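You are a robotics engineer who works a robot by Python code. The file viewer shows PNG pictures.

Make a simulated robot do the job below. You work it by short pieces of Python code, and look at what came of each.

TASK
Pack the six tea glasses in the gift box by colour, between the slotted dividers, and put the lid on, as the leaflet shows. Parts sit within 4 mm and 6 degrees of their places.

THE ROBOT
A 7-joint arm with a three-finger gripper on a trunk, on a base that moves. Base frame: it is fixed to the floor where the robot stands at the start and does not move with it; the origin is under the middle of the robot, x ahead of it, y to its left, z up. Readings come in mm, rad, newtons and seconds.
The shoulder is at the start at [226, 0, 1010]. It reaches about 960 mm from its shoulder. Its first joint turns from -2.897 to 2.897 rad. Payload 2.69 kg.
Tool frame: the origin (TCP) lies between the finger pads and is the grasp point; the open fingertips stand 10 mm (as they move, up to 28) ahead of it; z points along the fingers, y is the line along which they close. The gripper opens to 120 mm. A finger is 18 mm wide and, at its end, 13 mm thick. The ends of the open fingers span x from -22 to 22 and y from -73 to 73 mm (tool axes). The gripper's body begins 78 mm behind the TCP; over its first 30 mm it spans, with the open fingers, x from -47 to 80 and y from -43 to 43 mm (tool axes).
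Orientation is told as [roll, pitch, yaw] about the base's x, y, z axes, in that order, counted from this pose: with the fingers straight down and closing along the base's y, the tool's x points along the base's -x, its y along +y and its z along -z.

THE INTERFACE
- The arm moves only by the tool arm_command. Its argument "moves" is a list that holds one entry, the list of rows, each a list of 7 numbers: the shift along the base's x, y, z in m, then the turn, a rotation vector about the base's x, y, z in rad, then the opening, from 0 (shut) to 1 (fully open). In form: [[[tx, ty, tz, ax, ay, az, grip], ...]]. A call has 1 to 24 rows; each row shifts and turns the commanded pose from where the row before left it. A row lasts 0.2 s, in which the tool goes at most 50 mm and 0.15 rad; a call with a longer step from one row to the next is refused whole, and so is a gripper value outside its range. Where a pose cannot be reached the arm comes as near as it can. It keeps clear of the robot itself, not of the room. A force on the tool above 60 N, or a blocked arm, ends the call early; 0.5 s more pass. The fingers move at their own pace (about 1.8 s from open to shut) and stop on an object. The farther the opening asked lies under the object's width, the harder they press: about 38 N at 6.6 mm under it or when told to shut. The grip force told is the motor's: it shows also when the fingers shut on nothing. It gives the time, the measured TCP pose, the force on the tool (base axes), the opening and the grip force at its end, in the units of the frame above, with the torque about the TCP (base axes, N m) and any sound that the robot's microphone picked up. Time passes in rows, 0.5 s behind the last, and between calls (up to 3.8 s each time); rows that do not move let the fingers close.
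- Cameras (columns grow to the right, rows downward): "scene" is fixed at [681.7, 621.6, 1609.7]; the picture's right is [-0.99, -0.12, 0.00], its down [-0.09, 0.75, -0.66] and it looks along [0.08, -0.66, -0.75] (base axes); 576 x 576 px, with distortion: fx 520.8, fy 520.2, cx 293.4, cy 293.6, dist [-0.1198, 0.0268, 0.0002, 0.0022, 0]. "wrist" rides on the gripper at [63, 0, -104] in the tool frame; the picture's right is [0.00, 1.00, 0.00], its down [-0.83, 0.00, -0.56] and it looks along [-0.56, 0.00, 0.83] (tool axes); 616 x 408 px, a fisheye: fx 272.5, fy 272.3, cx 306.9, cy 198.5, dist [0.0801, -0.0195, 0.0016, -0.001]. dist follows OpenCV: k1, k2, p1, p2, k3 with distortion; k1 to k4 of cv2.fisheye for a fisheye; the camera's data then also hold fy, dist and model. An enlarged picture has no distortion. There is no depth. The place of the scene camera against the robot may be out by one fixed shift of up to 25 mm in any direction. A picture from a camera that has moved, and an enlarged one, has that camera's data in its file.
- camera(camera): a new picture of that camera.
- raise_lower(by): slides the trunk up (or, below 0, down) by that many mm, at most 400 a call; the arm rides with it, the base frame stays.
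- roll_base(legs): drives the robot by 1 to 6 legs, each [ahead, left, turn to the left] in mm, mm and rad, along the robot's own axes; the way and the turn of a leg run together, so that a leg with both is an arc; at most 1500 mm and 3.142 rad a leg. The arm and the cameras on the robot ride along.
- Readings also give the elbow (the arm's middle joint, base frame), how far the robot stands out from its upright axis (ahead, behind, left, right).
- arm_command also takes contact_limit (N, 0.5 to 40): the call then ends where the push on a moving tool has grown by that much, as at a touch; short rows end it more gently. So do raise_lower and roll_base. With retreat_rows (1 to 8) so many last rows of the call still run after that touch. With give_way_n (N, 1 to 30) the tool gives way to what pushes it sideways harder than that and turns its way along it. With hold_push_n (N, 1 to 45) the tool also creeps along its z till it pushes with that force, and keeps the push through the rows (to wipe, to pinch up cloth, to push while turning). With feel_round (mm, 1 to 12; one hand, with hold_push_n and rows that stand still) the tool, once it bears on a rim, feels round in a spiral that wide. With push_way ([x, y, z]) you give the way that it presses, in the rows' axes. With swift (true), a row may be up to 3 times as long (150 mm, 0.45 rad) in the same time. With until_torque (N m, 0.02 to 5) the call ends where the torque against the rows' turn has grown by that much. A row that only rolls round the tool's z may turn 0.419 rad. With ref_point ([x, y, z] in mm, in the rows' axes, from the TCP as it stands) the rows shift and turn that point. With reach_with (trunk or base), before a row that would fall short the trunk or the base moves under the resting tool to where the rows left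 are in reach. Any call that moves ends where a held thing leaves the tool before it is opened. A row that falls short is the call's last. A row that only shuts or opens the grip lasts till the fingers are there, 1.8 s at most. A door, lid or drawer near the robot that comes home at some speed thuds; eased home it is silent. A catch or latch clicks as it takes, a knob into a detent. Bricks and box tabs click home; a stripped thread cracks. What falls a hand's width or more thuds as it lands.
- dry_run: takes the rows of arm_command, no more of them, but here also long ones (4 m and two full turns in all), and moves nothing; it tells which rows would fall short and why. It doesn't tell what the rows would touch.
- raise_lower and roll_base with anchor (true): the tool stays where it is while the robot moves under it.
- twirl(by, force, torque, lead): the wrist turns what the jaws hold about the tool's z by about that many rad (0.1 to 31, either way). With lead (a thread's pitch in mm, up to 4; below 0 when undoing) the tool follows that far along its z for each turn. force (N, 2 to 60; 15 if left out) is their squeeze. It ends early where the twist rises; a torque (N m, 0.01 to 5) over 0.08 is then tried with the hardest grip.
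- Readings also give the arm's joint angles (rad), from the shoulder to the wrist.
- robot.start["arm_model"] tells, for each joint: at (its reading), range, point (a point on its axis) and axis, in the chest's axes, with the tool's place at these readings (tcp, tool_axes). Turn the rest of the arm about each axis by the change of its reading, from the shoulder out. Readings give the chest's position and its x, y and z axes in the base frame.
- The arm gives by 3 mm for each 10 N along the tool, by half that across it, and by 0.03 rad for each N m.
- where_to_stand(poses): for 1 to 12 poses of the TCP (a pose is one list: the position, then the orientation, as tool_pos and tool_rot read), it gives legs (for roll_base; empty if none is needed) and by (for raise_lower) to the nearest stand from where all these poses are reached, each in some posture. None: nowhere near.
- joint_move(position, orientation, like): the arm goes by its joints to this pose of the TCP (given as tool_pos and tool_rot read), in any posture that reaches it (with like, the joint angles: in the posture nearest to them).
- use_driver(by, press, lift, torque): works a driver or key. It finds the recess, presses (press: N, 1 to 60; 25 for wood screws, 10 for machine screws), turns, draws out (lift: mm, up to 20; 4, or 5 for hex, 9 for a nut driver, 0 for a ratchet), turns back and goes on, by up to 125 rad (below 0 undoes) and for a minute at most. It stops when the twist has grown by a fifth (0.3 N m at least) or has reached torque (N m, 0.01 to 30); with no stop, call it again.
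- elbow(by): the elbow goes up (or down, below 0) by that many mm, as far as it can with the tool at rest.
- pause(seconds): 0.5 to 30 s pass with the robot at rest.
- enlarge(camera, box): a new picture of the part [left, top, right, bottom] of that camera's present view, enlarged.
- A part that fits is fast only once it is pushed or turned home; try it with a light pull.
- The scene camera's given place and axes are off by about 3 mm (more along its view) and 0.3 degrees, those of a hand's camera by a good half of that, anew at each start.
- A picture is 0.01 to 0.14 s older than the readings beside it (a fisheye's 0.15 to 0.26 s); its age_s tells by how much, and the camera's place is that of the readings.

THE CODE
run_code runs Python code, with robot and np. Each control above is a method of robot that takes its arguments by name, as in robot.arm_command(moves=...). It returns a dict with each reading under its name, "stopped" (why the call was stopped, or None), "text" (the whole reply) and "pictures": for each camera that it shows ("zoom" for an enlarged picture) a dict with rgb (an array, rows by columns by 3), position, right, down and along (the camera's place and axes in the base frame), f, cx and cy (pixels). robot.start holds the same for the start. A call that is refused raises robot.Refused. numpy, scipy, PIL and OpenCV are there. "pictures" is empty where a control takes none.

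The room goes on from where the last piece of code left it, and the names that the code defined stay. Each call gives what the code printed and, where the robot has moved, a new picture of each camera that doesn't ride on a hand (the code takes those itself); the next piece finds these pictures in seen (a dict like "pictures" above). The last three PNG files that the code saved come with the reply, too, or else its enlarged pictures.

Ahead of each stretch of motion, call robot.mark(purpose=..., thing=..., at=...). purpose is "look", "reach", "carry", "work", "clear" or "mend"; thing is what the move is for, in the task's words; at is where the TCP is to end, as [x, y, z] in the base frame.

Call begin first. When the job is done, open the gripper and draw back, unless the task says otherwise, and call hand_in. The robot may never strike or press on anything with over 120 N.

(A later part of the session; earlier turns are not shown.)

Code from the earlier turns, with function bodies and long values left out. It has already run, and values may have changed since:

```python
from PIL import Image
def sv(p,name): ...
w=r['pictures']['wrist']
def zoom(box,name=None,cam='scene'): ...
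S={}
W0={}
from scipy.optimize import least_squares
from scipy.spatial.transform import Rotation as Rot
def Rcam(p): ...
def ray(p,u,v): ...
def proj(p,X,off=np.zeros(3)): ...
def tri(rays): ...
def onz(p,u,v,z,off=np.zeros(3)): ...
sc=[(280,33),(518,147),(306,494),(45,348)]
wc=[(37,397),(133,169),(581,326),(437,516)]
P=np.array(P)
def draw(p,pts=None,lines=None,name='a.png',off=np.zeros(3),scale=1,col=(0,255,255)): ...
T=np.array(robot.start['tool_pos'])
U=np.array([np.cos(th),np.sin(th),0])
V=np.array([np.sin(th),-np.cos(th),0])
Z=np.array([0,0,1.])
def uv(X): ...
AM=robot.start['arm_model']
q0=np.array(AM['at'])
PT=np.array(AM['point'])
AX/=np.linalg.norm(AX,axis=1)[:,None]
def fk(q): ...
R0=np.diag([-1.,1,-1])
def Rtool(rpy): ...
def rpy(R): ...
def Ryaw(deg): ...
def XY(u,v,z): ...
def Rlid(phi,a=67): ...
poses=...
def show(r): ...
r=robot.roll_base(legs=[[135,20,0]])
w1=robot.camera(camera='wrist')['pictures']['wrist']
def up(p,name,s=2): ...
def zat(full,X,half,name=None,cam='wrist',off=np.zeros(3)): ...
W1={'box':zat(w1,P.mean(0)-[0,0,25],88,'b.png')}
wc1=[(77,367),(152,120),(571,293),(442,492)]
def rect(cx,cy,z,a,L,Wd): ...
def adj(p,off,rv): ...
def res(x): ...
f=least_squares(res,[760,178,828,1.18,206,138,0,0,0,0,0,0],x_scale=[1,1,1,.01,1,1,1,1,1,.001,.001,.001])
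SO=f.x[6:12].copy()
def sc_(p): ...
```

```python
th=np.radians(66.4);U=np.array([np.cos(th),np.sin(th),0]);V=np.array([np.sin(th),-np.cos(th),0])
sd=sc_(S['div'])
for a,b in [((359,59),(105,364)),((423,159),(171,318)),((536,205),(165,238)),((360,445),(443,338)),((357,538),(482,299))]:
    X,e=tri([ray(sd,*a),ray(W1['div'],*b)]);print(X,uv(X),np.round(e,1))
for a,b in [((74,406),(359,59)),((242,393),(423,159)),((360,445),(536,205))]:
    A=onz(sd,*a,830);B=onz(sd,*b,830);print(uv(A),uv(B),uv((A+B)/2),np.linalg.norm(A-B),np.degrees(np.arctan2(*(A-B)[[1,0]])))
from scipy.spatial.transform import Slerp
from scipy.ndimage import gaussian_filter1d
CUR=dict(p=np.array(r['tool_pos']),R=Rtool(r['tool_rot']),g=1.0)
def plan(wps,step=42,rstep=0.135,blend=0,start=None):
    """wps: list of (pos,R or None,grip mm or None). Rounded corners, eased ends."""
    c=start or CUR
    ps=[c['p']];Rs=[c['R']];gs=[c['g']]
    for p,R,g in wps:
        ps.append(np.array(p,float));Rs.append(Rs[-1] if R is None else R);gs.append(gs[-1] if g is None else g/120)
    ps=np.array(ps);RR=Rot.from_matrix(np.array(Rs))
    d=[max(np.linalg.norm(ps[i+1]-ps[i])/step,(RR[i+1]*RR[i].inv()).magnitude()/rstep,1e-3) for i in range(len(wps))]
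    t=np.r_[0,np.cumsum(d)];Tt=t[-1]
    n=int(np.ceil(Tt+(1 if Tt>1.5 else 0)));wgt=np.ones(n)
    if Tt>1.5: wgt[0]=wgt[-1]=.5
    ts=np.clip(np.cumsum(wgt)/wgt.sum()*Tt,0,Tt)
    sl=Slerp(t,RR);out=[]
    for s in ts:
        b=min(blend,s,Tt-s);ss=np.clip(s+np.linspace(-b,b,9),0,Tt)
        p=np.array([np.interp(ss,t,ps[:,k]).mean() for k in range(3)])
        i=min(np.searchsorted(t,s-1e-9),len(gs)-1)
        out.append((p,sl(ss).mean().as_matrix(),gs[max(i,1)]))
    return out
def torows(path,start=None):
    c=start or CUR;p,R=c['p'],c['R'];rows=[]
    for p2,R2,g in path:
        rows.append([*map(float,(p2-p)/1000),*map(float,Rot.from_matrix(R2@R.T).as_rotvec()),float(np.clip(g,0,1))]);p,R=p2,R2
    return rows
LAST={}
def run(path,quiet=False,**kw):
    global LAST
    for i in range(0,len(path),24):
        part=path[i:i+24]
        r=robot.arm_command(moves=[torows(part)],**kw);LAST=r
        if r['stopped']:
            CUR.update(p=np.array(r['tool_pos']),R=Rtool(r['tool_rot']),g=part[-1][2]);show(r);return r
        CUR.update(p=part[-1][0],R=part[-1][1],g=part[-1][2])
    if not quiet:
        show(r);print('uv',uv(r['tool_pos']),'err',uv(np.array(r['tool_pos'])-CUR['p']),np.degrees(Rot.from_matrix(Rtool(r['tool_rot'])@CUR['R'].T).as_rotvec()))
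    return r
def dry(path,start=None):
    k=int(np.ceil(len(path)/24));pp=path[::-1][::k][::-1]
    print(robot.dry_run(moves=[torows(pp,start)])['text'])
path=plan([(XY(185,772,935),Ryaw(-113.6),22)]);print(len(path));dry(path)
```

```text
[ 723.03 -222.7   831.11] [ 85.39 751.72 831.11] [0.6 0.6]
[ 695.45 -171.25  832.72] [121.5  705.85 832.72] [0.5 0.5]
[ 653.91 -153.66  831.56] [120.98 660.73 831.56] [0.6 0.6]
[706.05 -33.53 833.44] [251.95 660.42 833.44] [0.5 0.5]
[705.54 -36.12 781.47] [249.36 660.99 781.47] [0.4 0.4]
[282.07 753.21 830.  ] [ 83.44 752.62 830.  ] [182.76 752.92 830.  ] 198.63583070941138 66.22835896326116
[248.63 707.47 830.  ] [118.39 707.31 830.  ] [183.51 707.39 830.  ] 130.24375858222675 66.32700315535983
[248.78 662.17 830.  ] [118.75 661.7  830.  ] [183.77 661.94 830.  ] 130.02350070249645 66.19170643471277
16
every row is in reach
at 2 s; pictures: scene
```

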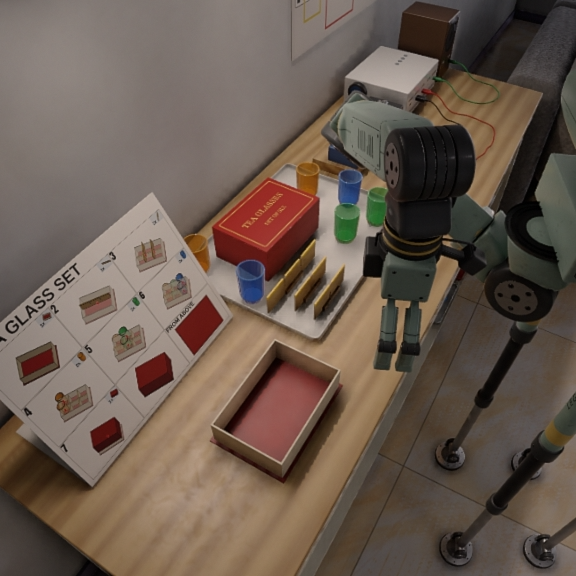

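```python
def mark(purpose,thing,at): robot.mark(purpose=purpose,thing=thing,at=[float(round(x,1)) for x in at])
def wrist(): return robot.camera(camera='wrist')['pictures']['wrist']
def szoom(X,half=48,name=None): return zat(sc_(S['full']),X,half,name,'scene')
mark('reach','long slotted divider',XY(185,752,838))
r=run(plan([(XY(195,745,945),Ryaw(-110),22),(XY(185,752,905),Ryaw(-113.6),22)],blend=1))
w2=wrist();up(w2,'a.png');R2=r
S['g2']=szoom(XY(185,752,850),55,'b.png')
W2={'div':zoom([158,30,458,330],'c.png','wrist')}
```

```text
{'stopped': None, 'time': 5.4, 'tool_pos': [764.4, -132.5, 904.4], 'tool_rot': [-0.004, -0.001, -1.98], 'ft_force': [-0.4, -0.2, -0.3], 'torque': [-0.02, 0.0, -0.03], 'grip_width': 21.5, 'finger_force': 0.0, 'joint angles': [1.391, 1.829, -1.388, 1.983, -1.258, 1.632, -0.538], 'elbow': [457.5, -313.8, 1106.9]}
uv [184.61 753.51 904.4 ] err [-0.39  1.51 -0.6 ] [0.04 0.23 0.15]
at 5 s; pictures: scene, a.png, b.png, c.png
```

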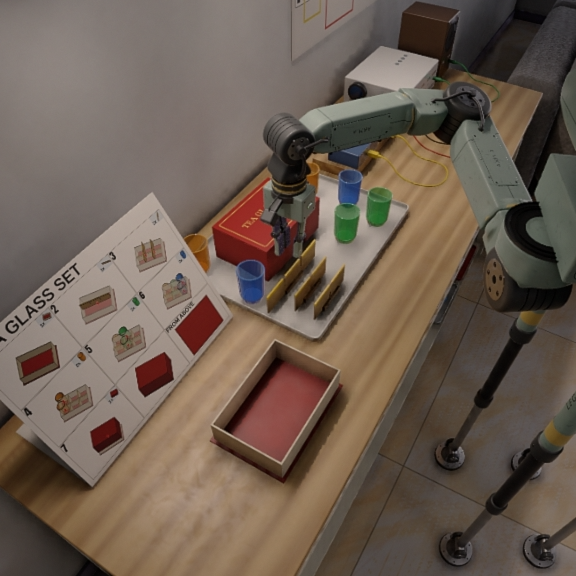

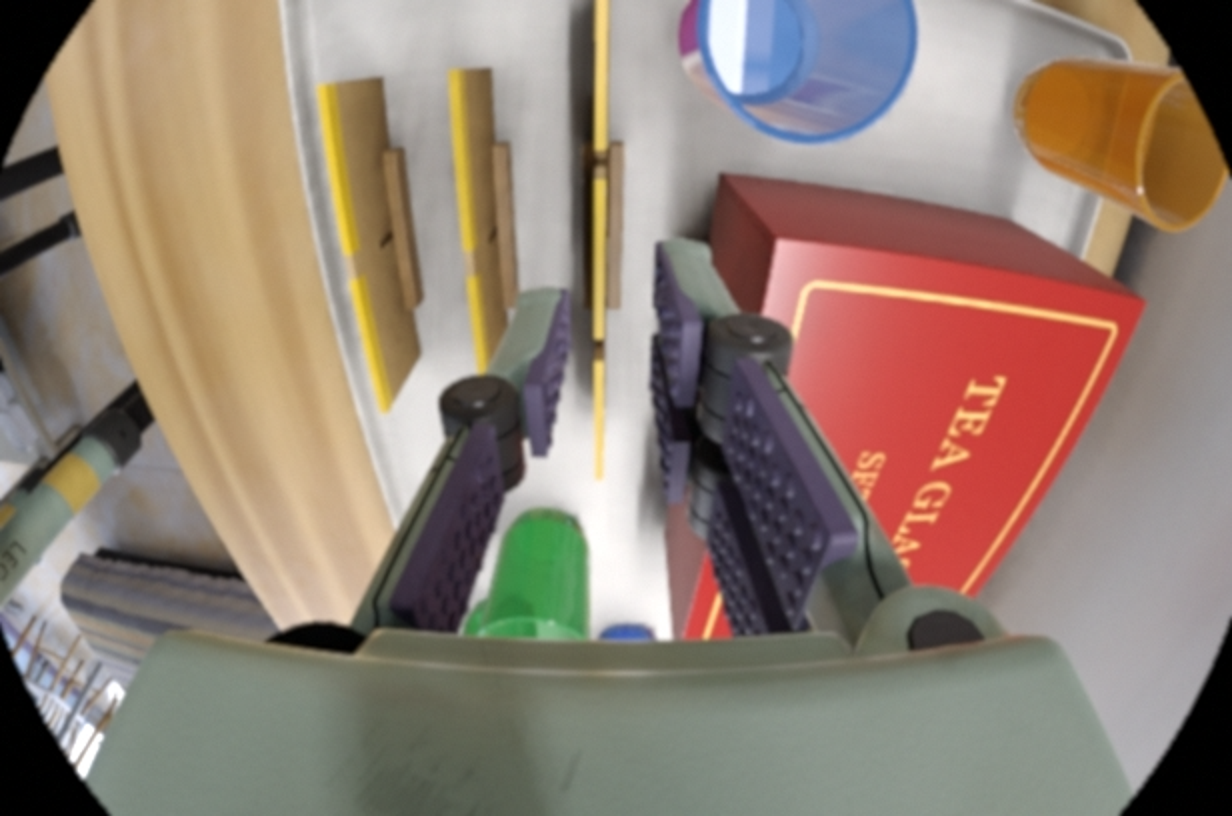

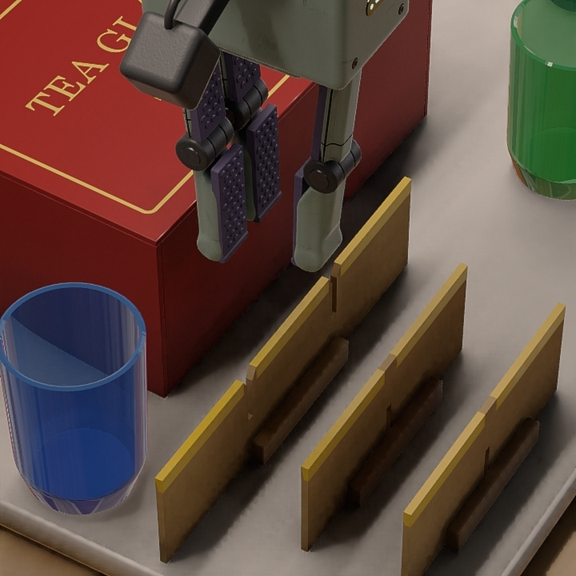

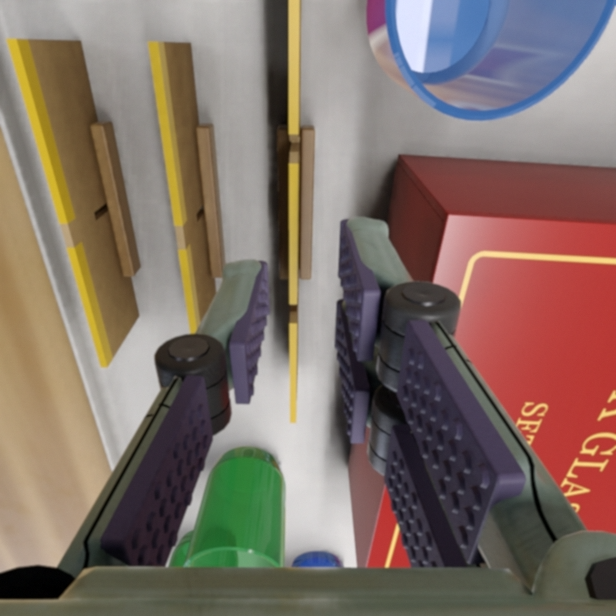

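```python
def camintool(w,r):
    R=Rtool(r['tool_rot']);return R.T@(np.array(w['position'])-r['tool_pos']),np.degrees(Rot.from_matrix(R.T@Rcam(w).T).as_euler('zyx'))
print(camintool(w,robot.start),camintool(w1,dict(tool_pos=[593.8,206.8,1101.7],tool_rot=[-.001,0,-.001])),camintool(w2,R2),sep='\n')
z=W2['div']
for px in [(294,0),(294,143),(293.5,314),(293.5,421),(14,39),(105,366),(154,42),(68,234),(181,238)]: print(px,uv(onz(z,*px,831.5)))
sl=sc_(S['lid'])
for n,rs in [('long end',[ray(z,293.5,421),ray(sd,359,59),ray(W1['div'],105,364)]),('s2 +u',[ray(z,14,39),ray(sd,360,445),ray(W1['div'],443,338)]),('s2 -u',[ray(z,105,366),ray(sd,536,205),ray(W1['div'],165,238)]),
  ('s2 +u w',[ray(z,14,39),ray(W1['div'],443,338)]),('s2 -u w',[ray(z,105,366),ray(W1['div'],165,238)]),('s1+u',[ray(z,154,42),ray(sd,242,393)]),
  ('lid top',[ray(z,447,214),ray(sl,287,380)]),('lid bot',[ray(z,400,155),ray(sl,293,514)]),('s2 bot',[ray(z,81,41),ray(sd,352,537)])]:
    X,e=tri(rs);print(n,uv(X),np.round(e,1))
def intool(X,r): return Rtool(r['tool_rot']).T@(np.array(X)-r['tool_pos'])
def ontoolx(p,r,u,v,x):
    o,d=ray(p,u,v);o=intool(o,r);d=Rtool(r['tool_rot']).T@d;return o+d*(x-o[0])/d[0]
print('tips',ontoolx(z,R2,341,221,22),ontoolx(z,R2,268,262,9),ontoolx(z,R2,338,301,-4),'pad root',ontoolx(z,R2,362,290,22),ontoolx(z,R2,247,343,9))
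print('open tips',ontoolx(w,robot.start,436.5,137,22),ontoolx(w,robot.start,179.5,161.5,9),ontoolx(w,robot.start,188,191,-9),ontoolx(w,robot.start,417,212,-22))
```

```text
(array([  64.5 ,   -0.67, -105.6 ]), array([ 89.49, -33.72,  -0.34]))
(array([  62.9 ,    0.13, -104.2 ]), array([ 89.67, -33.82,  -0.21]))
(array([  65.18,   -0.17, -103.67]), array([ 89.64, -33.7 ,  -0.26]))
(294, 0) [262.18 749.54 831.5 ]
(294, 143) [221.77 749.32 831.5 ]
(293.5, 314) [152.37 748.71 831.5 ]
(293.5, 421) [ 89.26 748.31 831.5 ]
(14, 39) [251.61 659.97 831.5 ]
(105, 366) [123.33 658.76 831.5 ]
(154, 42) [251.17 704.62 831.5 ]
(68, 234) [187.73 659.26 831.5 ]
(181, 238) [186.49 703.99 831.5 ]
long end [ 89.45 748.85 834.28] [1.8 1.7 0.8]
s2 +u [251.64 660.7  832.94] [0.1 0.5 0.6]
s2 -u [123.36 659.52 833.5 ] [1.1 1.2 0.6]
s2 +u w [251.77 660.53 832.42] [0.2 0.2]
s2 -u w [123.37 659.18 832.69] [0.7 0.7]
s1+u [251.37 705.55 833.93] [0.3 0.3]
lid top [211.12 795.29 877.16] [1.2 1.2]
lid bot [210.51 796.59 787.67] [0.6 0.6]
s2 bot [251.61 661.98 784.4 ] [0. 0.]
tips [22.   11.03 32.79] [  9.   -11.48  32.19] [-4.   11.18 30.85] pad root [ 22.    12.41 -14.5 ] [  9.   -13.11 -15.54]
open tips [22.   62.23 12.18] [  9.   -63.22   9.93] [ -9.   -63.15  11.06] [-22.    61.44  11.09]
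at 5 s; pictures: none, as the robot has not moved
```

```python
CT=np.array([63.4,0.05,-104.2]);CR=Rot.from_euler('zyx',np.radians([89.6,-33.75,-0.27])).as_matrix()
def setcam(pic,p,R):
    q=dict(pic);q['position']=p+R@CT;M=R@CR;q['right'],q['down'],q['along']=M[:,0],M[:,1],M[:,2];return q
def cc(pic): return setcam(pic,CUR['p'],CUR['R'])   # camera placed by the commanded pose
def camtool(pic):
    R=Rcam(pic).T@CR.T;R=Rot.from_matrix(R).as_matrix();return np.array(pic['position'])-R@CT,R
def wr(name=None):
    p=wrist();t,R=camtool(p);print('cam-tool err',uv(t-CUR['p']),np.degrees(uv(Rot.from_matrix(R@CUR['R'].T).as_rotvec())))
    if name: up(p,name)
    return cc(p)
def wz(box,name=None): return cc(zoom(box,name,'wrist'))
def grip(mm,**kw): return run([(CUR['p'],CUR['R'],mm/120)],**kw)
g=XY(185.5,748,838)
mark('reach','long slotted divider',g)
path=plan([(g+[0,0,30],Ryaw(-113.9),None),(g,None,None)],step=25)
r=run(path+[(g,path[-1][1],0.0)])
w3=wr('a.png');W3=wz([208,0,408,200],'c.png')
S['g3']=szoom(XY(185,752,820),55,'b.png');R3=r
```

```text
{'stopped': None, 'time': 7.5, 'tool_pos': [761.2, -129.8, 838.5], 'tool_rot': [-0.003, -0.003, -1.985], 'ft_force': [0.5, 0.5, -0.8], 'torque': [-0.01, 0.01, -0.01], 'grip_width': 3.1, 'finger_force': 34.9, 'joint angles': [1.398, 1.756, -1.51, 2.053, -1.379, 1.541, -0.497], 'elbow': [455.3, -319.6, 1079.2]}
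uv [185.8 749.5 838.5] err [0.3 1.5 0.5] [-0.09  0.23  0.17]
cam-tool err [-0.03 -0.05 -0.29] [ 0.07 -0.1   0.06]
at 8 s; pictures: scene, a.png, c.png, b.png
```

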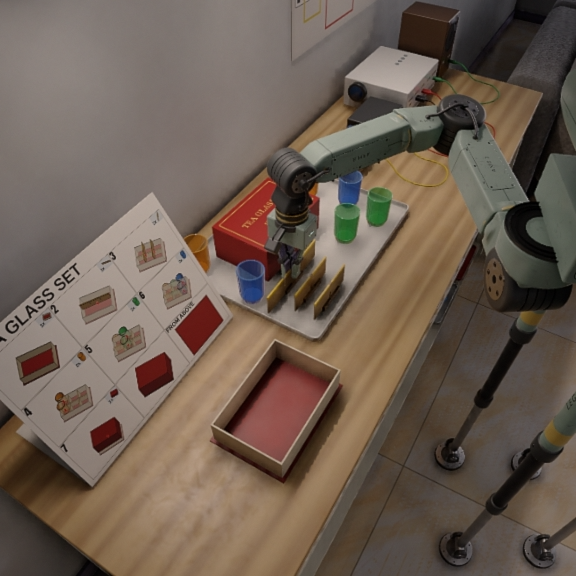

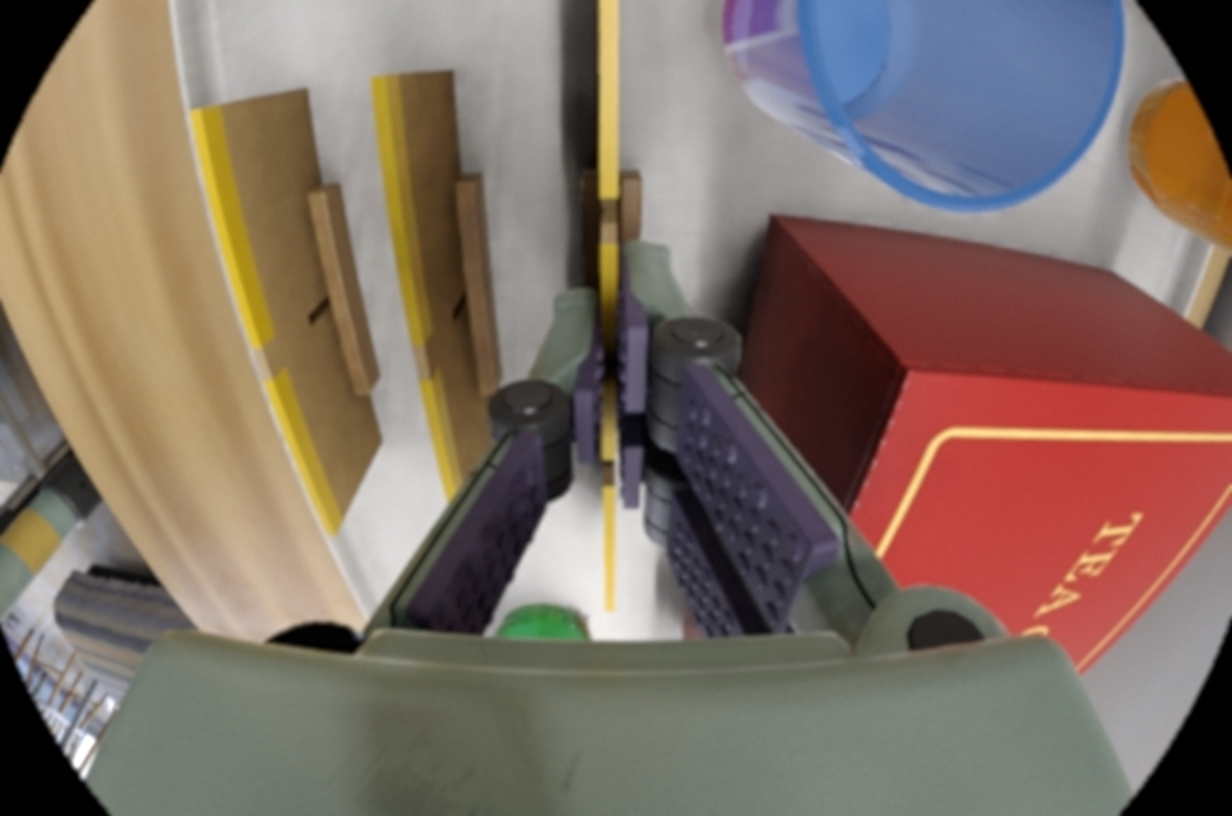

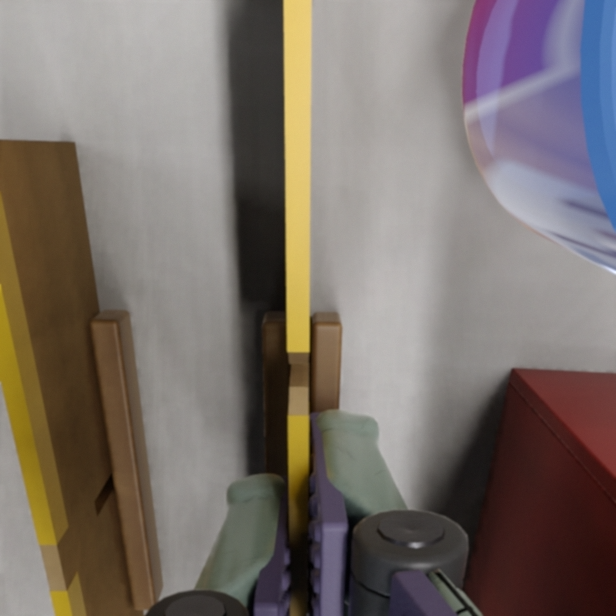

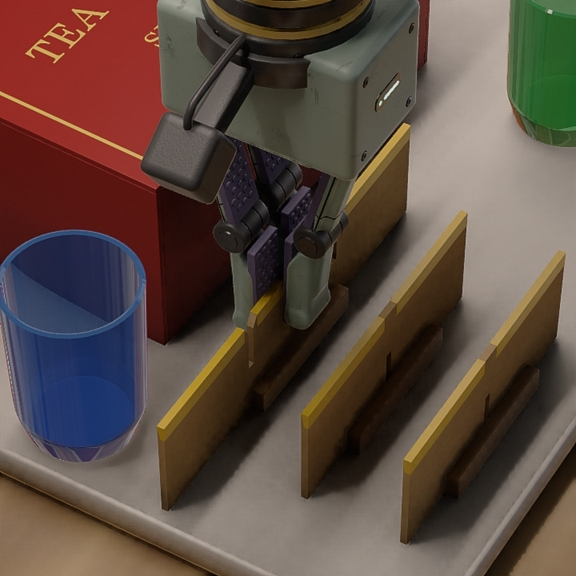

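```python
def ct(X): return CUR['R'].T@(np.array(X)-CUR['p'])
W3b=wz([233,180,383,330],'a.png')
for px in [(284,0),(311,0),(298,351),(298,415)]: print(px,ct(onz(W3,*px,833)))
for px in [(304.5,305),(304,230),(304,243)]: print(px,ct(onz(w3,*px,833)))
W3s=wz([60,20,320,280]); W3l=wz([356,0,616,260]); C3=dict(CUR)
BX=np.array([751.24,181.86,834.4]);BA=66.56
g=CUR['p'].copy()
mark('carry','long slotted divider',[BX[0],BX[1],838])
h=np.array([BX[0],BX[1],905])
r=run(plan([(g+[0,0,85],None,None),(h+[0,0,18],Ryaw(BA-180),None),(h,None,None)],step=36,blend=.5))
w4=wr('b.png');S['g4']=szoom(BX,80,'c.png');C4=dict(CUR)
```

```text
(284, 0) [78.55 -2.37  5.  ]
(311, 0) [78.57  0.87  5.  ]
(298, 351) [38.22 -0.66  5.  ]
(298, 415) [28.37 -0.65  5.  ]
(304.5, 305) [-97.92  -0.58   5.  ]
(304, 230) [-29.45  -0.84   5.  ]
(304, 243) [-38.77  -0.85   5.  ]
{'stopped': None, 'time': 10.6, 'tool_pos': [753.7, 181.8, 906.2], 'tool_rot': [-0.005, 0.0, -1.978], 'ft_force': [0.2, 0.3, 1.3], 'torque': [0.03, -0.01, 0.0], 'grip_width': 3.1, 'finger_force': 34.7, 'joint angles': [0.67, 1.881, -1.41, 2.005, -1.218, 1.58, 0.199], 'elbow': [644.5, -163.4, 1125.1]}
uv [468.34 617.88 906.2 ] err [0.93 2.28 1.2 ] [0.11 0.26 0.11]
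cam-tool err [0.29 3.13 0.51] [ 0.22 -0.01  0.07]
at 11 s; pictures: scene, a.png, b.png, c.png
```

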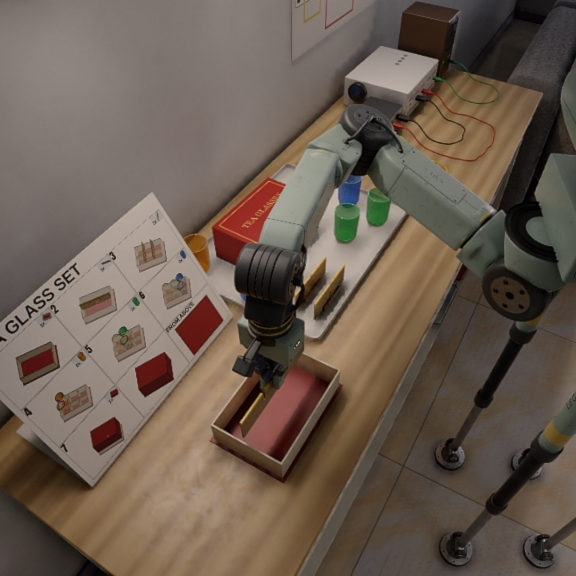

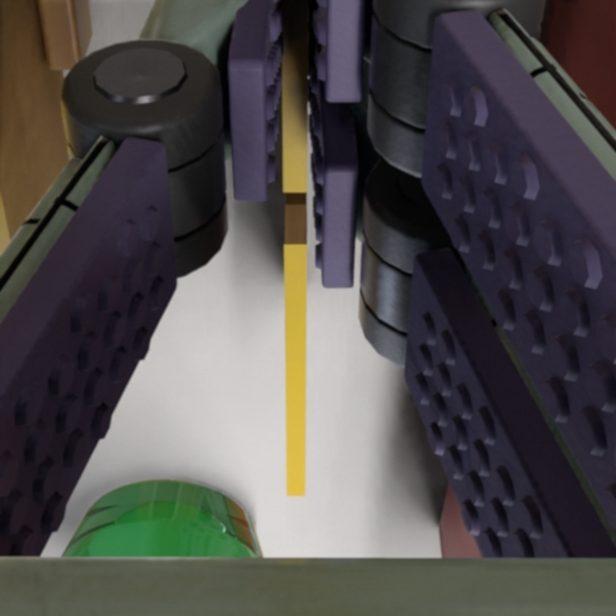

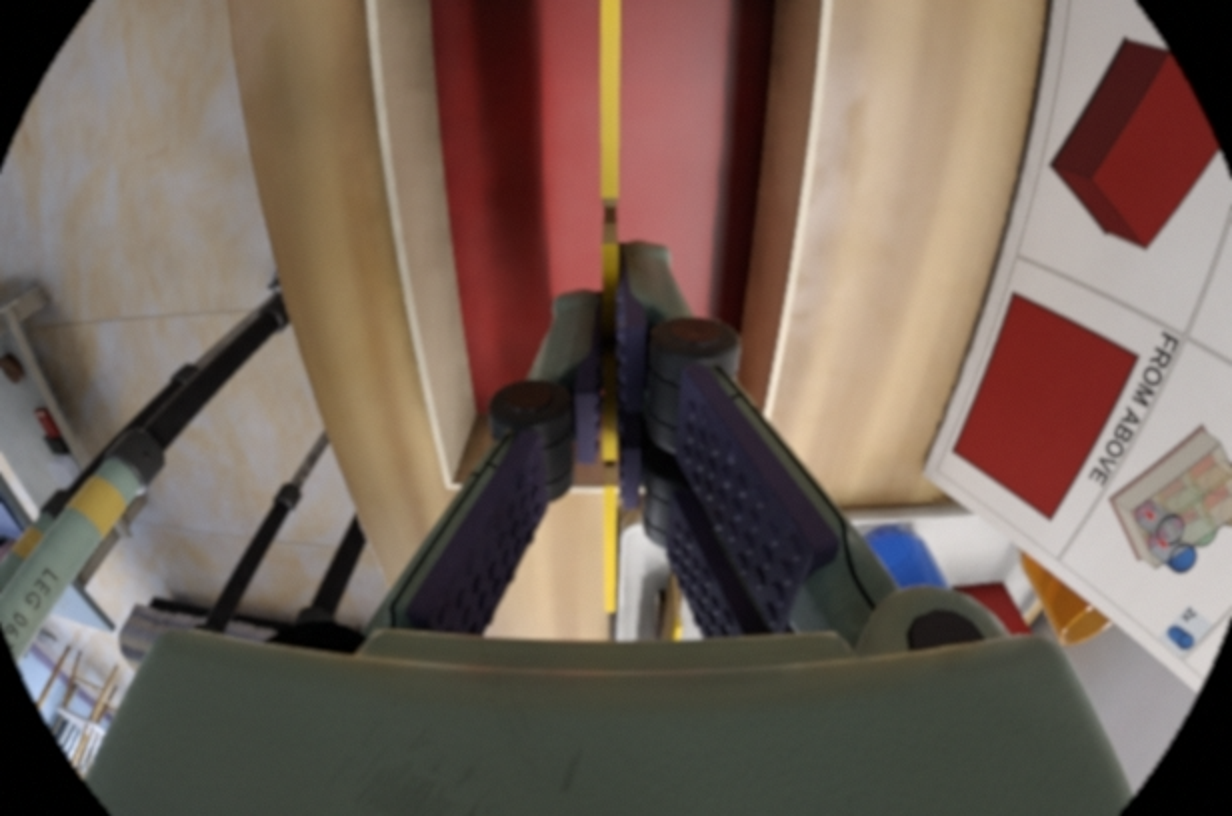

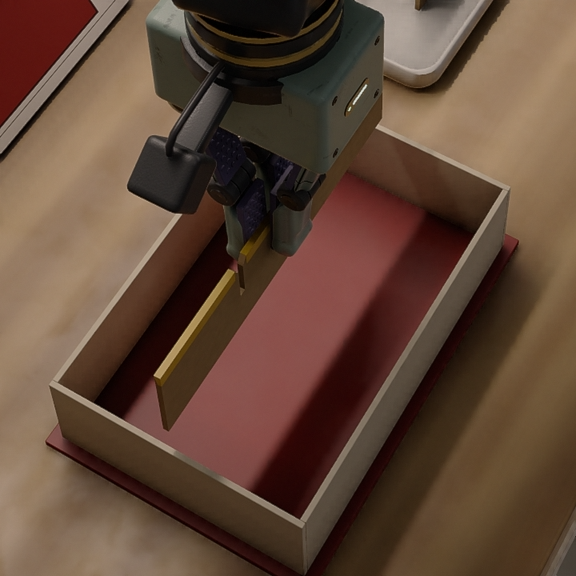

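```python
from scipy.ndimage import map_coordinates
def prof(p,A,B,n,d,span=5,ns=40):
    """mean colour profile across a 3D segment A-B, stepping along direction d (mm)"""
    offs=np.linspace(-span,span,n);ts=np.linspace(0,1,ns);out=[]
    for o in offs:
        q=proj(p,A+(B-A)*ts[:,None]+d*o)
        out.append([map_coordinates(p['rgb'][...,c].astype(float),[q[:,1],q[:,0]],order=1,mode='nearest').mean() for c in range(3)])
    return offs,np.array(out)
def edges(p,A,B,d,span=6,k=2):
    o,c=prof(p,np.array(A),np.array(B),int(span*20)+1,np.array(d),span)
    g=np.linalg.norm(gaussian_filter1d(c,2,axis=0,order=1),axis=1)
    pk=[i for i in range(1,len(g)-1) if g[i]>g[i-1] and g[i]>=g[i+1]];pk=sorted(sorted(pk,key=lambda i:-g[i])[:k])
    return [(round(float(o[i]),2),round(float(g[i]*10),0)) for i in pk]
W4=wz([168,0,448,280],'a.png');W4b=wz([210,180,340,310],'b.png')
bu=np.array([np.cos(np.radians(BA)),np.sin(np.radians(BA)),0]);bv=np.array([bu[1],-bu[0],0])
for s in(-1,1):
    for a,b in[(70,90),(20,40),(-30,-10)]:
        print(s,a,b,edges(W4,BX+bu*a+bv*s*67,BX+bu*b+bv*s*67,bv))
print('near far-end',edges(W4b,BX-bu*90-bv*67,BX-bu*70-bv*67,bv))
print('end',edges(W4b,BX-bu*101-bv*15,BX-bu*101-bv*7,bu),edges(W4b,BX-bu*101-bv*66,BX-bu*101-bv*64,bu))
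Dt=CUR['p']-5*Z
print('div end',edges(W4b,Dt-bu*98-bv*1.2,Dt-bu*98+bv*0,bu,k=1))
S['g4b']=szoom(BX+bu*95+Z*15,48,'c.png')
```

```text
-1 70 90 [(-4.3, 80.0), (4.6, 8.0)]
-1 20 40 [(-4.3, 60.0), (5.3, 4.0)]
-1 -30 -10 [(-4.3, 47.0), (4.8, 5.0)]
1 70 90 [(-5.1, 199.0), (-2.2, 82.0)]
1 20 40 [(-5.4, 180.0), (-2.4, 53.0)]
1 -30 -10 [(-5.6, 167.0), (-2.6, 54.0)]
near far-end [(-4.2, 110.0), (1.9, 21.0)]
end [(-3.2, 87.0), (-0.2, 200.0)] [(-4.3, 38.0), (-3.8, 37.0)]
div end [(-1.2, 185.0)]
at 11 s; pictures: a.png, b.png, c.png
```

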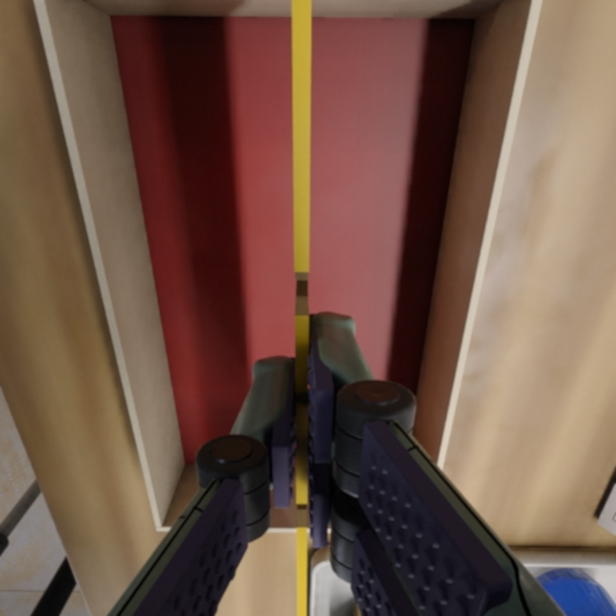

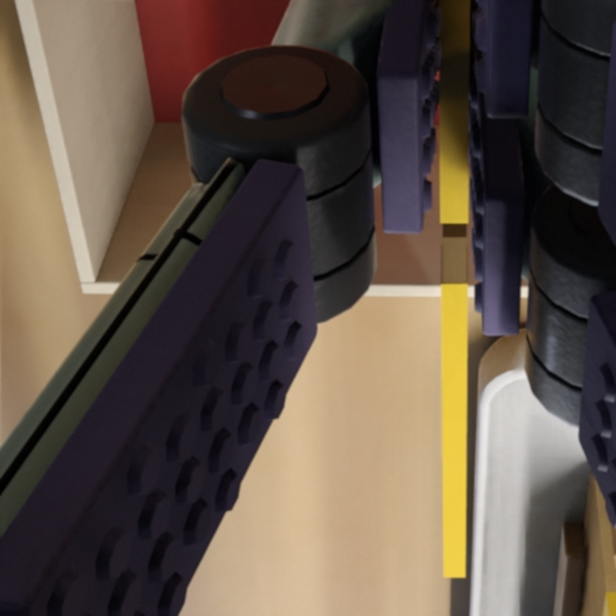

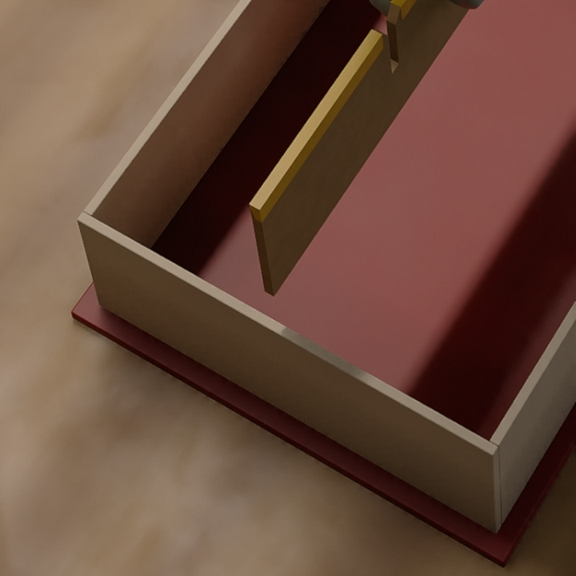

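```python
zf=783
F=np.array([BX[0],BX[1],zf])
print('floor +u',edges(W4,F+bu*97-bv*50,F+bu*97-bv*15,bu,k=1),edges(W4,F+bu*97+bv*10,F+bu*97+bv*45,bu,k=1))
print('floor -u',edges(W4b,F-bu*101-bv*66,F-bu*101-bv*60,bu,k=1))
print('floor sides',edges(W4,F+bu*40-bv*68,F+bu*90-bv*68,bv,k=1),edges(W4,F+bu*40+bv*62,F+bu*90+bv*62,bv,k=1))
print('slots',edges(W4,Dt+bu*33-bv*1.2,Dt+bu*33,bu,span=8,k=3),edges(W4b,Dt-bu*34-bv*1.2,Dt-bu*34,bu,span=8,k=3))
print('div sides',edges(W4,Dt+bu*50,Dt+bu*70,bv,span=3),edges(W4b,Dt-bu*90,Dt-bu*60,bv,span=2.5))
sg=sc_(S['g4b']);sb=sc_(S['box'])
print('scene rim: +u',edges(sg,BX+bu*100.6-bv*60,BX+bu*100.6-bv*25,bu,span=4),'-u',edges(sb,BX-bu*100.6-bv*50,BX-bu*100.6+bv*50,bu,span=4),'+u',edges(sb,BX+bu*100.6-bv*50,BX+bu*100.6+bv*50,bu,span=4))
print('scene rim: v',edges(sb,BX-bv*67-bu*80,BX-bv*67+bu*80,bv,span=4),edges(sb,BX+bv*67-bu*80,BX+bv*67+bu*80,bv,span=4))
def onplane(p,px,P0,n):
    o,d=ray(p,*px);return o+d*((P0-o)@n)/(d@n)
for dv in(2,2.7,3.4):
    A=onplane(sg,(256,208.5),BX+bv*dv,bv)-BX;B=onplane(sg,(269,293),BX+bv*dv,bv)-BX;print(dv,A@bu,A[2],B@bu,B[2])
for zz in (832,834):
    A=onz(sd,74,406,zz);B=onz(sd,359,59,zz);print(zz,np.linalg.norm(A-B),edges(sd,A-V*.8,A+V*.8,U,span=3,k=1),edges(sd,B-V*.8,B+V*.8,U,span=3,k=1))
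    A=onz(sd,360,445,zz);B=onz(sd,536,205,zz);print(zz,np.linalg.norm(A-B),edges(sd,A-V*.8,A+V*.8,U,span=3,k=1),edges(sd,B-V*.8,B+V*.8,U,span=3,k=1))
```

```text
floor +u [(2.0, 64.0)] [(2.0, 36.0)]
floor -u [(2.3, 10.0)]
floor sides [(-2.1, 54.0)] [(-0.9, 42.0)]
slots [(-4.6, 74.0), (3.3, 100.0), (5.1, 123.0)] [(-5.2, 220.0), (2.4, 146.0), (4.5, 332.0)]
div sides [(-2.3, 123.0), (1.1, 126.0)] [(-1.9, 116.0), (1.5, 354.0)]
scene rim: +u [(-0.5, 236.0), (2.4, 169.0)] -u [(-2.3, 64.0), (0.6, 165.0)] +u [(-0.6, 181.0), (2.3, 197.0)]
scene rim: v [(-1.4, 156.0), (1.6, 190.0)] [(-0.5, 172.0), (2.4, 79.0)]
2 102.48446476293351 70.64661726807958 102.50023284634327 22.47254598596794
2.7 101.7009770849146 68.66329378689943 101.71678905526271 20.355140737144666
3.4 100.9174894068957 66.67997030571905 100.93334526418205 18.237735488321277
832 198.13144358534137 [(-0.1, 184.0)] [(-0.4, 172.0)]
832 129.69333781422682 [(0.0, 159.0)] [(-0.9, 47.0)]
834 197.6270564612712 [(-0.1, 184.0)] [(-0.4, 173.0)]
834 129.3631749259573 [(0.0, 159.0)] [(-0.9, 47.0)]
at 11 s; pictures: none, as the robot has not moved
```

```python
BA=66.35;bu=np.array([np.cos(np.radians(BA)),np.sin(np.radians(BA)),0]);bv=np.array([bu[1],-bu[0],0])
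t=CUR['p']+bu*0.1-bv*4.3
def atz(p,z): return np.array([p[0],p[1],z],float)
mark('carry','long slotted divider',atz(t,836))
run(plan([(atz(t,896),Ryaw(BA-180-.05),None)]),quiet=True)
r=run(plan([(atz(t,833),None,None)],step=6),contact_limit=3)
w5=wr('a.png');S['g5']=szoom(BX-25*Z,80,'b.png')
```

```text
{'stopped': "stopped in row 12: the force on the tool changed by as much as was asked; the commanded pose now lies on the row's line, as far along as the tool got", 'time': 14.5, 'tool_pos': [749.3, 185.9, 837.3], 'tool_rot': [-0.005, 0.0, -1.978], 'ft_force': [-0.5, 0.2, 0.7], 'torque': [-0.01, 0.01, 0.01], 'grip_width': 3.1, 'finger_force': 35.6, 'joint angles': [0.654, 1.812, -1.539, 2.07, -1.34, 1.482, 0.244], 'elbow': [654.1, -167.8, 1098.3]}
cam-tool err [-1.11 -0.82 -1.04] [-0.02  0.04 -0.11]
at 15 s; pictures: scene, a.png, b.png
```

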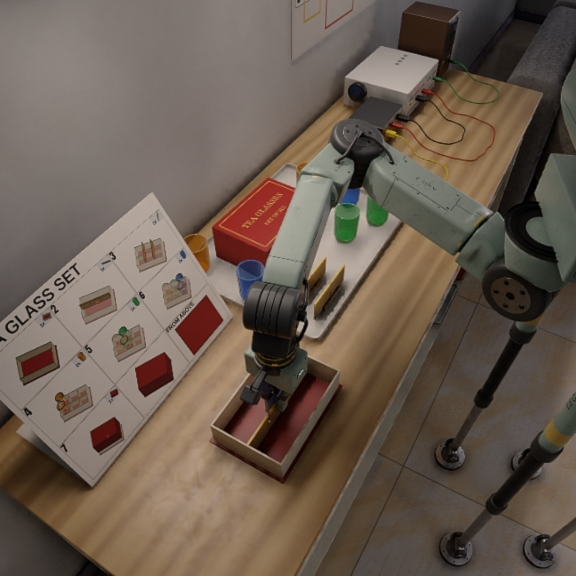

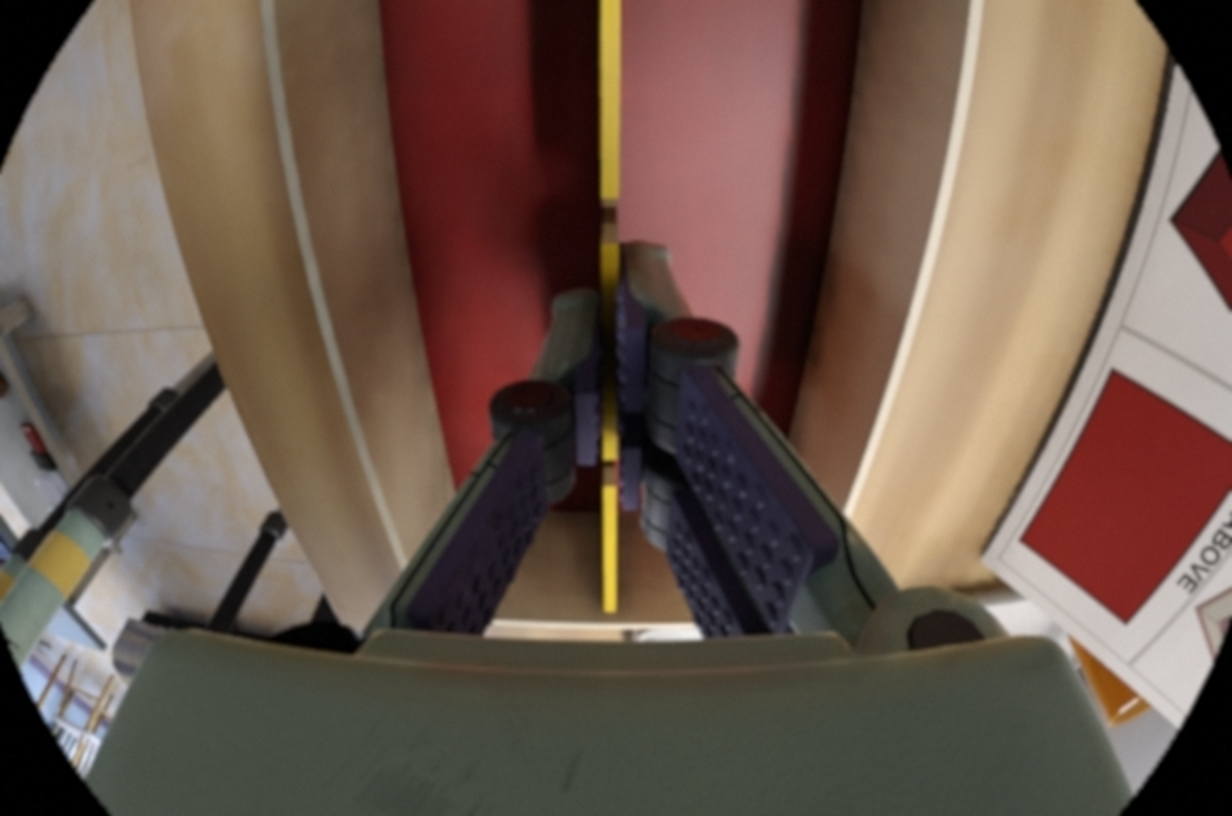

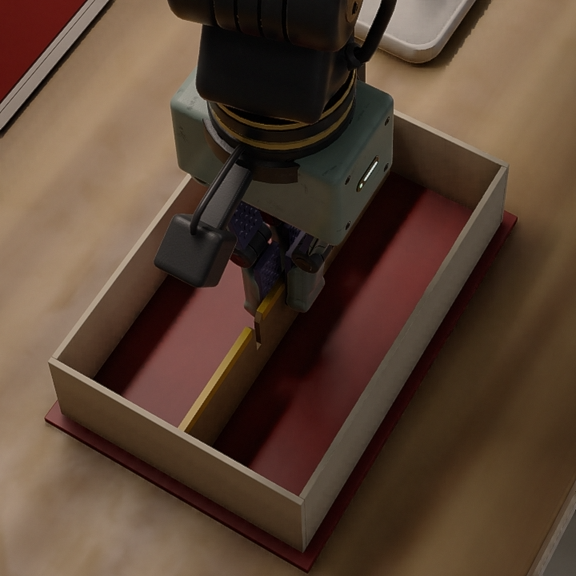

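```python
CUR.update(p=atz(t,836.5),R=Ryaw(BA-180-.05))
BIAS=U*0.3+V*1.5+Z*0.3
def run(path,quiet=False,**kw):
    global LAST
    import re
    for i in range(0,len(path),24):
        part=path[i:i+24]
        r=robot.arm_command(moves=[torows(part)],**kw);LAST=r
        if r['stopped']:
            m=re.search(r'row (\d+)',r['stopped']);k=int(m.group(1))-1 if m else len(part)-1
            a=(part[k-1][0],part[k-1][1]) if k>0 else (CUR['p'],CUR['R']);b=part[k];d=b[0]-a[0];pm=np.array(r['tool_pos'])-BIAS
            if "row's line" in r['stopped'] and np.linalg.norm(d)>0.01:
                s=(pm-a[0])@d/(d@d);Rn=(Rot.from_rotvec(Rot.from_matrix(b[1]@a[1].T).as_rotvec()*np.clip(s,0,1)).as_matrix())@a[1]
                CUR.update(p=a[0]+d*s,R=Rn,g=b[2])
            else: CUR.update(p=pm,R=Rtool(r['tool_rot']),g=b[2])
            show(r);print('CUR',uv(CUR['p']));return r
        CUR.update(p=part[-1][0],R=part[-1][1],g=part[-1][2])
    if not quiet:
        show(r);print('uv',uv(r['tool_pos']),'err',uv(np.array(r['tool_pos'])-CUR['p']),np.degrees(uv(Rot.from_matrix(Rtool(r['tool_rot'])@CUR['R'].T).as_rotvec())),'F',uv(r['ft_force']))
    return r
W5=wz([108,0,508,400],'a.png')
B0=atz(CUR['p'],835.6);Dt=CUR['p']-5.4*Z
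for a,b in[(50,70),(0,20),(-50,-30)]:
    print(a,b,[edges(W5,B0+bu*a+bv*s*67.5,B0+bu*b+bv*s*67.5,bv,span=4) for s in(-1,1)])
print('div sides',edges(W5,Dt+bu*50,Dt+bu*70,bv,span=3),edges(W5,Dt-bu*90,Dt-bu*60,bv,span=3))
for px in [(104,54),(166,266),(130,180),(192,38),(214,181)]: print(px,uv(onz(w3,*px,832.6)))
```

```text
50 70 [[(0.4, 60.0), (3.2, 64.0)], [(0.3, 158.0), (3.2, 82.0)]]
0 20 [[(0.2, 64.0), (3.2, 56.0)], [(-0.1, 154.0), (2.9, 57.0)]]
-50 -30 [[(0.2, 37.0), (3.2, 28.0)], [(-0.3, 123.0), (2.7, 41.0)]]
div sides [(-2.4, 201.0), (1.3, 102.0)] [(-2.4, 135.0), (1.6, 121.0)]
(104, 54) [250.42 661.26 832.6 ]
(166, 266) [123.18 657.51 832.6 ]
(130, 180) [187.2  656.83 832.6 ]
(192, 38) [250.18 704.15 832.6 ]
(214, 181) [185.73 704.12 832.6 ]
at 15 s; pictures: a.png
```

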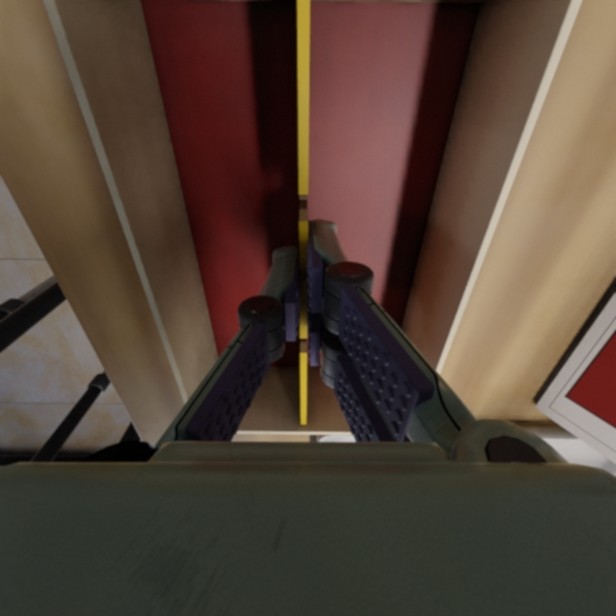

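```python
t=CUR['p']+bv*1.9
mark('carry','long slotted divider',t)
R_=CUR['R']
r=run([(t-bv*1.2+Z*.8,R_,0),(t+Z*.6,R_,0),(t,R_,0)])
wr();W5=wz([108,0,508,400])
B0=atz(CUR['p'],835.6);Dt=CUR['p']-5.4*Z
for a,b in[(50,70),(0,20),(-50,-30)]:
    print(a,b,[edges(W5,B0+bu*a+bv*s*67.5,B0+bu*b+bv*s*67.5,bv,span=4) for s in(-1,1)])
print('div sides',edges(W5,Dt+bu*50,Dt+bu*70,bv,span=3),edges(W5,Dt-bu*90,Dt-bu*60,bv,span=3))
```

```text
{'stopped': None, 'time': 15.5, 'tool_pos': [749.4, 183.1, 839.6], 'tool_rot': [-0.005, 0.0, -1.978], 'ft_force': [-0.3, -0.1, -0.6], 'torque': [-0.01, 0.03, 0.03], 'grip_width': 3.1, 'finger_force': 34.3, 'joint angles': [0.66, 1.812, -1.538, 2.068, -1.34, 1.484, 0.237], 'elbow': [654.7, -165.4, 1098.3]}
uv [467.81 613.42 839.6 ] err [0.3  0.22 3.1 ] [ 0.29 -0.    0.37] F [-0.21 -0.23 -0.6 ]
cam-tool err [-0.8   0.33  2.13] [ 0.3  -0.03  0.4 ]
50 70 [[(-0.4, 56.0), (2.4, 65.0)], [(-2.8, 161.0), (0.1, 85.0)]]
0 20 [[(-0.6, 62.0), (2.3, 54.0)], [(-3.1, 156.0), (-0.1, 60.0)]]
-50 -30 [[(-0.6, 40.0), (2.4, 29.0)], [(-3.3, 98.0), (-0.4, 27.0)]]
div sides [(-2.4, 201.0), (1.3, 101.0)] [(-2.4, 138.0), (1.6, 122.0)]
at 16 s; pictures: scene, 065_zoom.png
```

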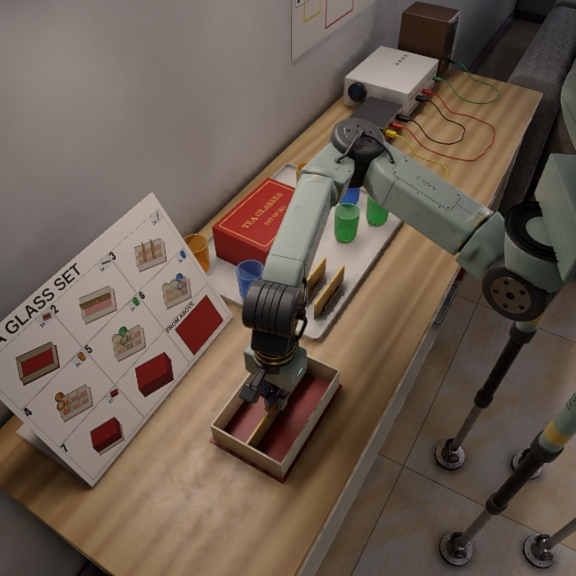

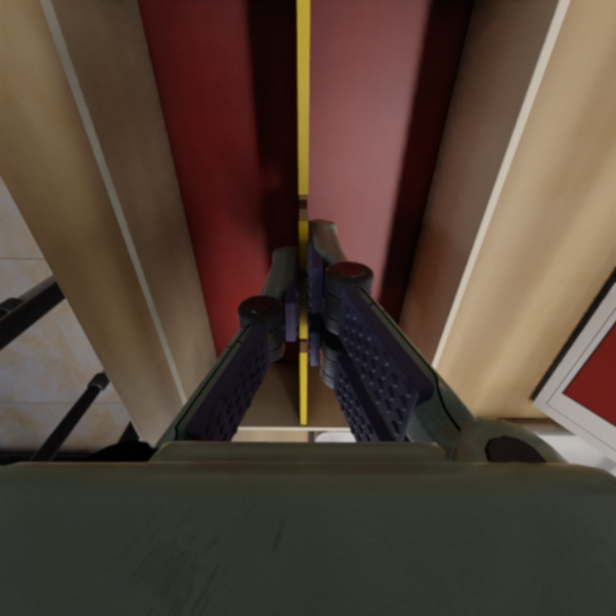

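```python
CUR['p']=atz(CUR['p'],838.6)
t=CUR['p']-Z*1.7
mark('carry','long slotted divider',t)
r=run([(t,R_,0),(t,R_,0),(t,R_,0)])
mark('clear','long slotted divider',t+Z*50)
r=grip(20)
w6=wr('a.png');S['g6']=szoom(BX-25*Z,80,'b.png')
W5=wz([108,0,508,400]);B0=atz(CUR['p'],835.6);Dt=CUR['p']-5.4*Z
print([edges(W5,B0+bv*s*67.5,B0+bu*20+bv*s*67.5,bv,span=4) for s in(-1,1)])
print('div sides',edges(W5,Dt+bu*50,Dt+bu*70,bv,span=4),edges(W5,Dt-bu*90,Dt-bu*60,bv,span=4))
BC=CUR['p'].copy()
```

```text
{'stopped': None, 'time': 16.2, 'tool_pos': [750.2, 182.9, 836.6], 'tool_rot': [-0.005, 0.0, -1.978], 'ft_force': [-0.2, -0.1, 2.8], 'torque': [-0.05, 0.05, -0.05], 'grip_width': 3.1, 'finger_force': 34.9, 'joint angles': [0.658, 1.81, -1.541, 2.068, -1.342, 1.482, 0.239], 'elbow': [656.1, -164.1, 1096.4]}
uv [467.94 614.23 836.6 ] err [ 0.43  1.03 -0.3 ] [ 0.29 -0.    0.37] F [-0.17 -0.14  2.8 ]
{'stopped': None, 'time': 17.0, 'tool_pos': [750.2, 182.0, 836.7], 'tool_rot': [-0.003, 0.0, -1.987], 'ft_force': [0.2, 0.2, 0.2], 'torque': [0.0, -0.01, -0.01], 'grip_width': 19.9, 'finger_force': 0.1, 'joint angles': [0.658, 1.81, -1.543, 2.068, -1.344, 1.48, 0.248], 'elbow': [656.1, -164.1, 1096.4]}
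uv [467.12 614.59 836.7 ] err [-0.39  1.39 -0.2 ] [ 0.17  0.   -0.15] F [0.26 0.1  0.2 ]
cam-tool err [-0.98  0.97 -0.87] [ 0.24 -0.02 -0.28]
[[(-3.2, 62.0), (-0.3, 57.0)], [(-1.6, 158.0), (1.4, 58.0)]]
div sides [(-3.8, 35.0), (-0.7, 72.0)] [(-3.5, 135.0), (0.8, 105.0)]
at 17 s; pictures: scene, a.png, b.png
```

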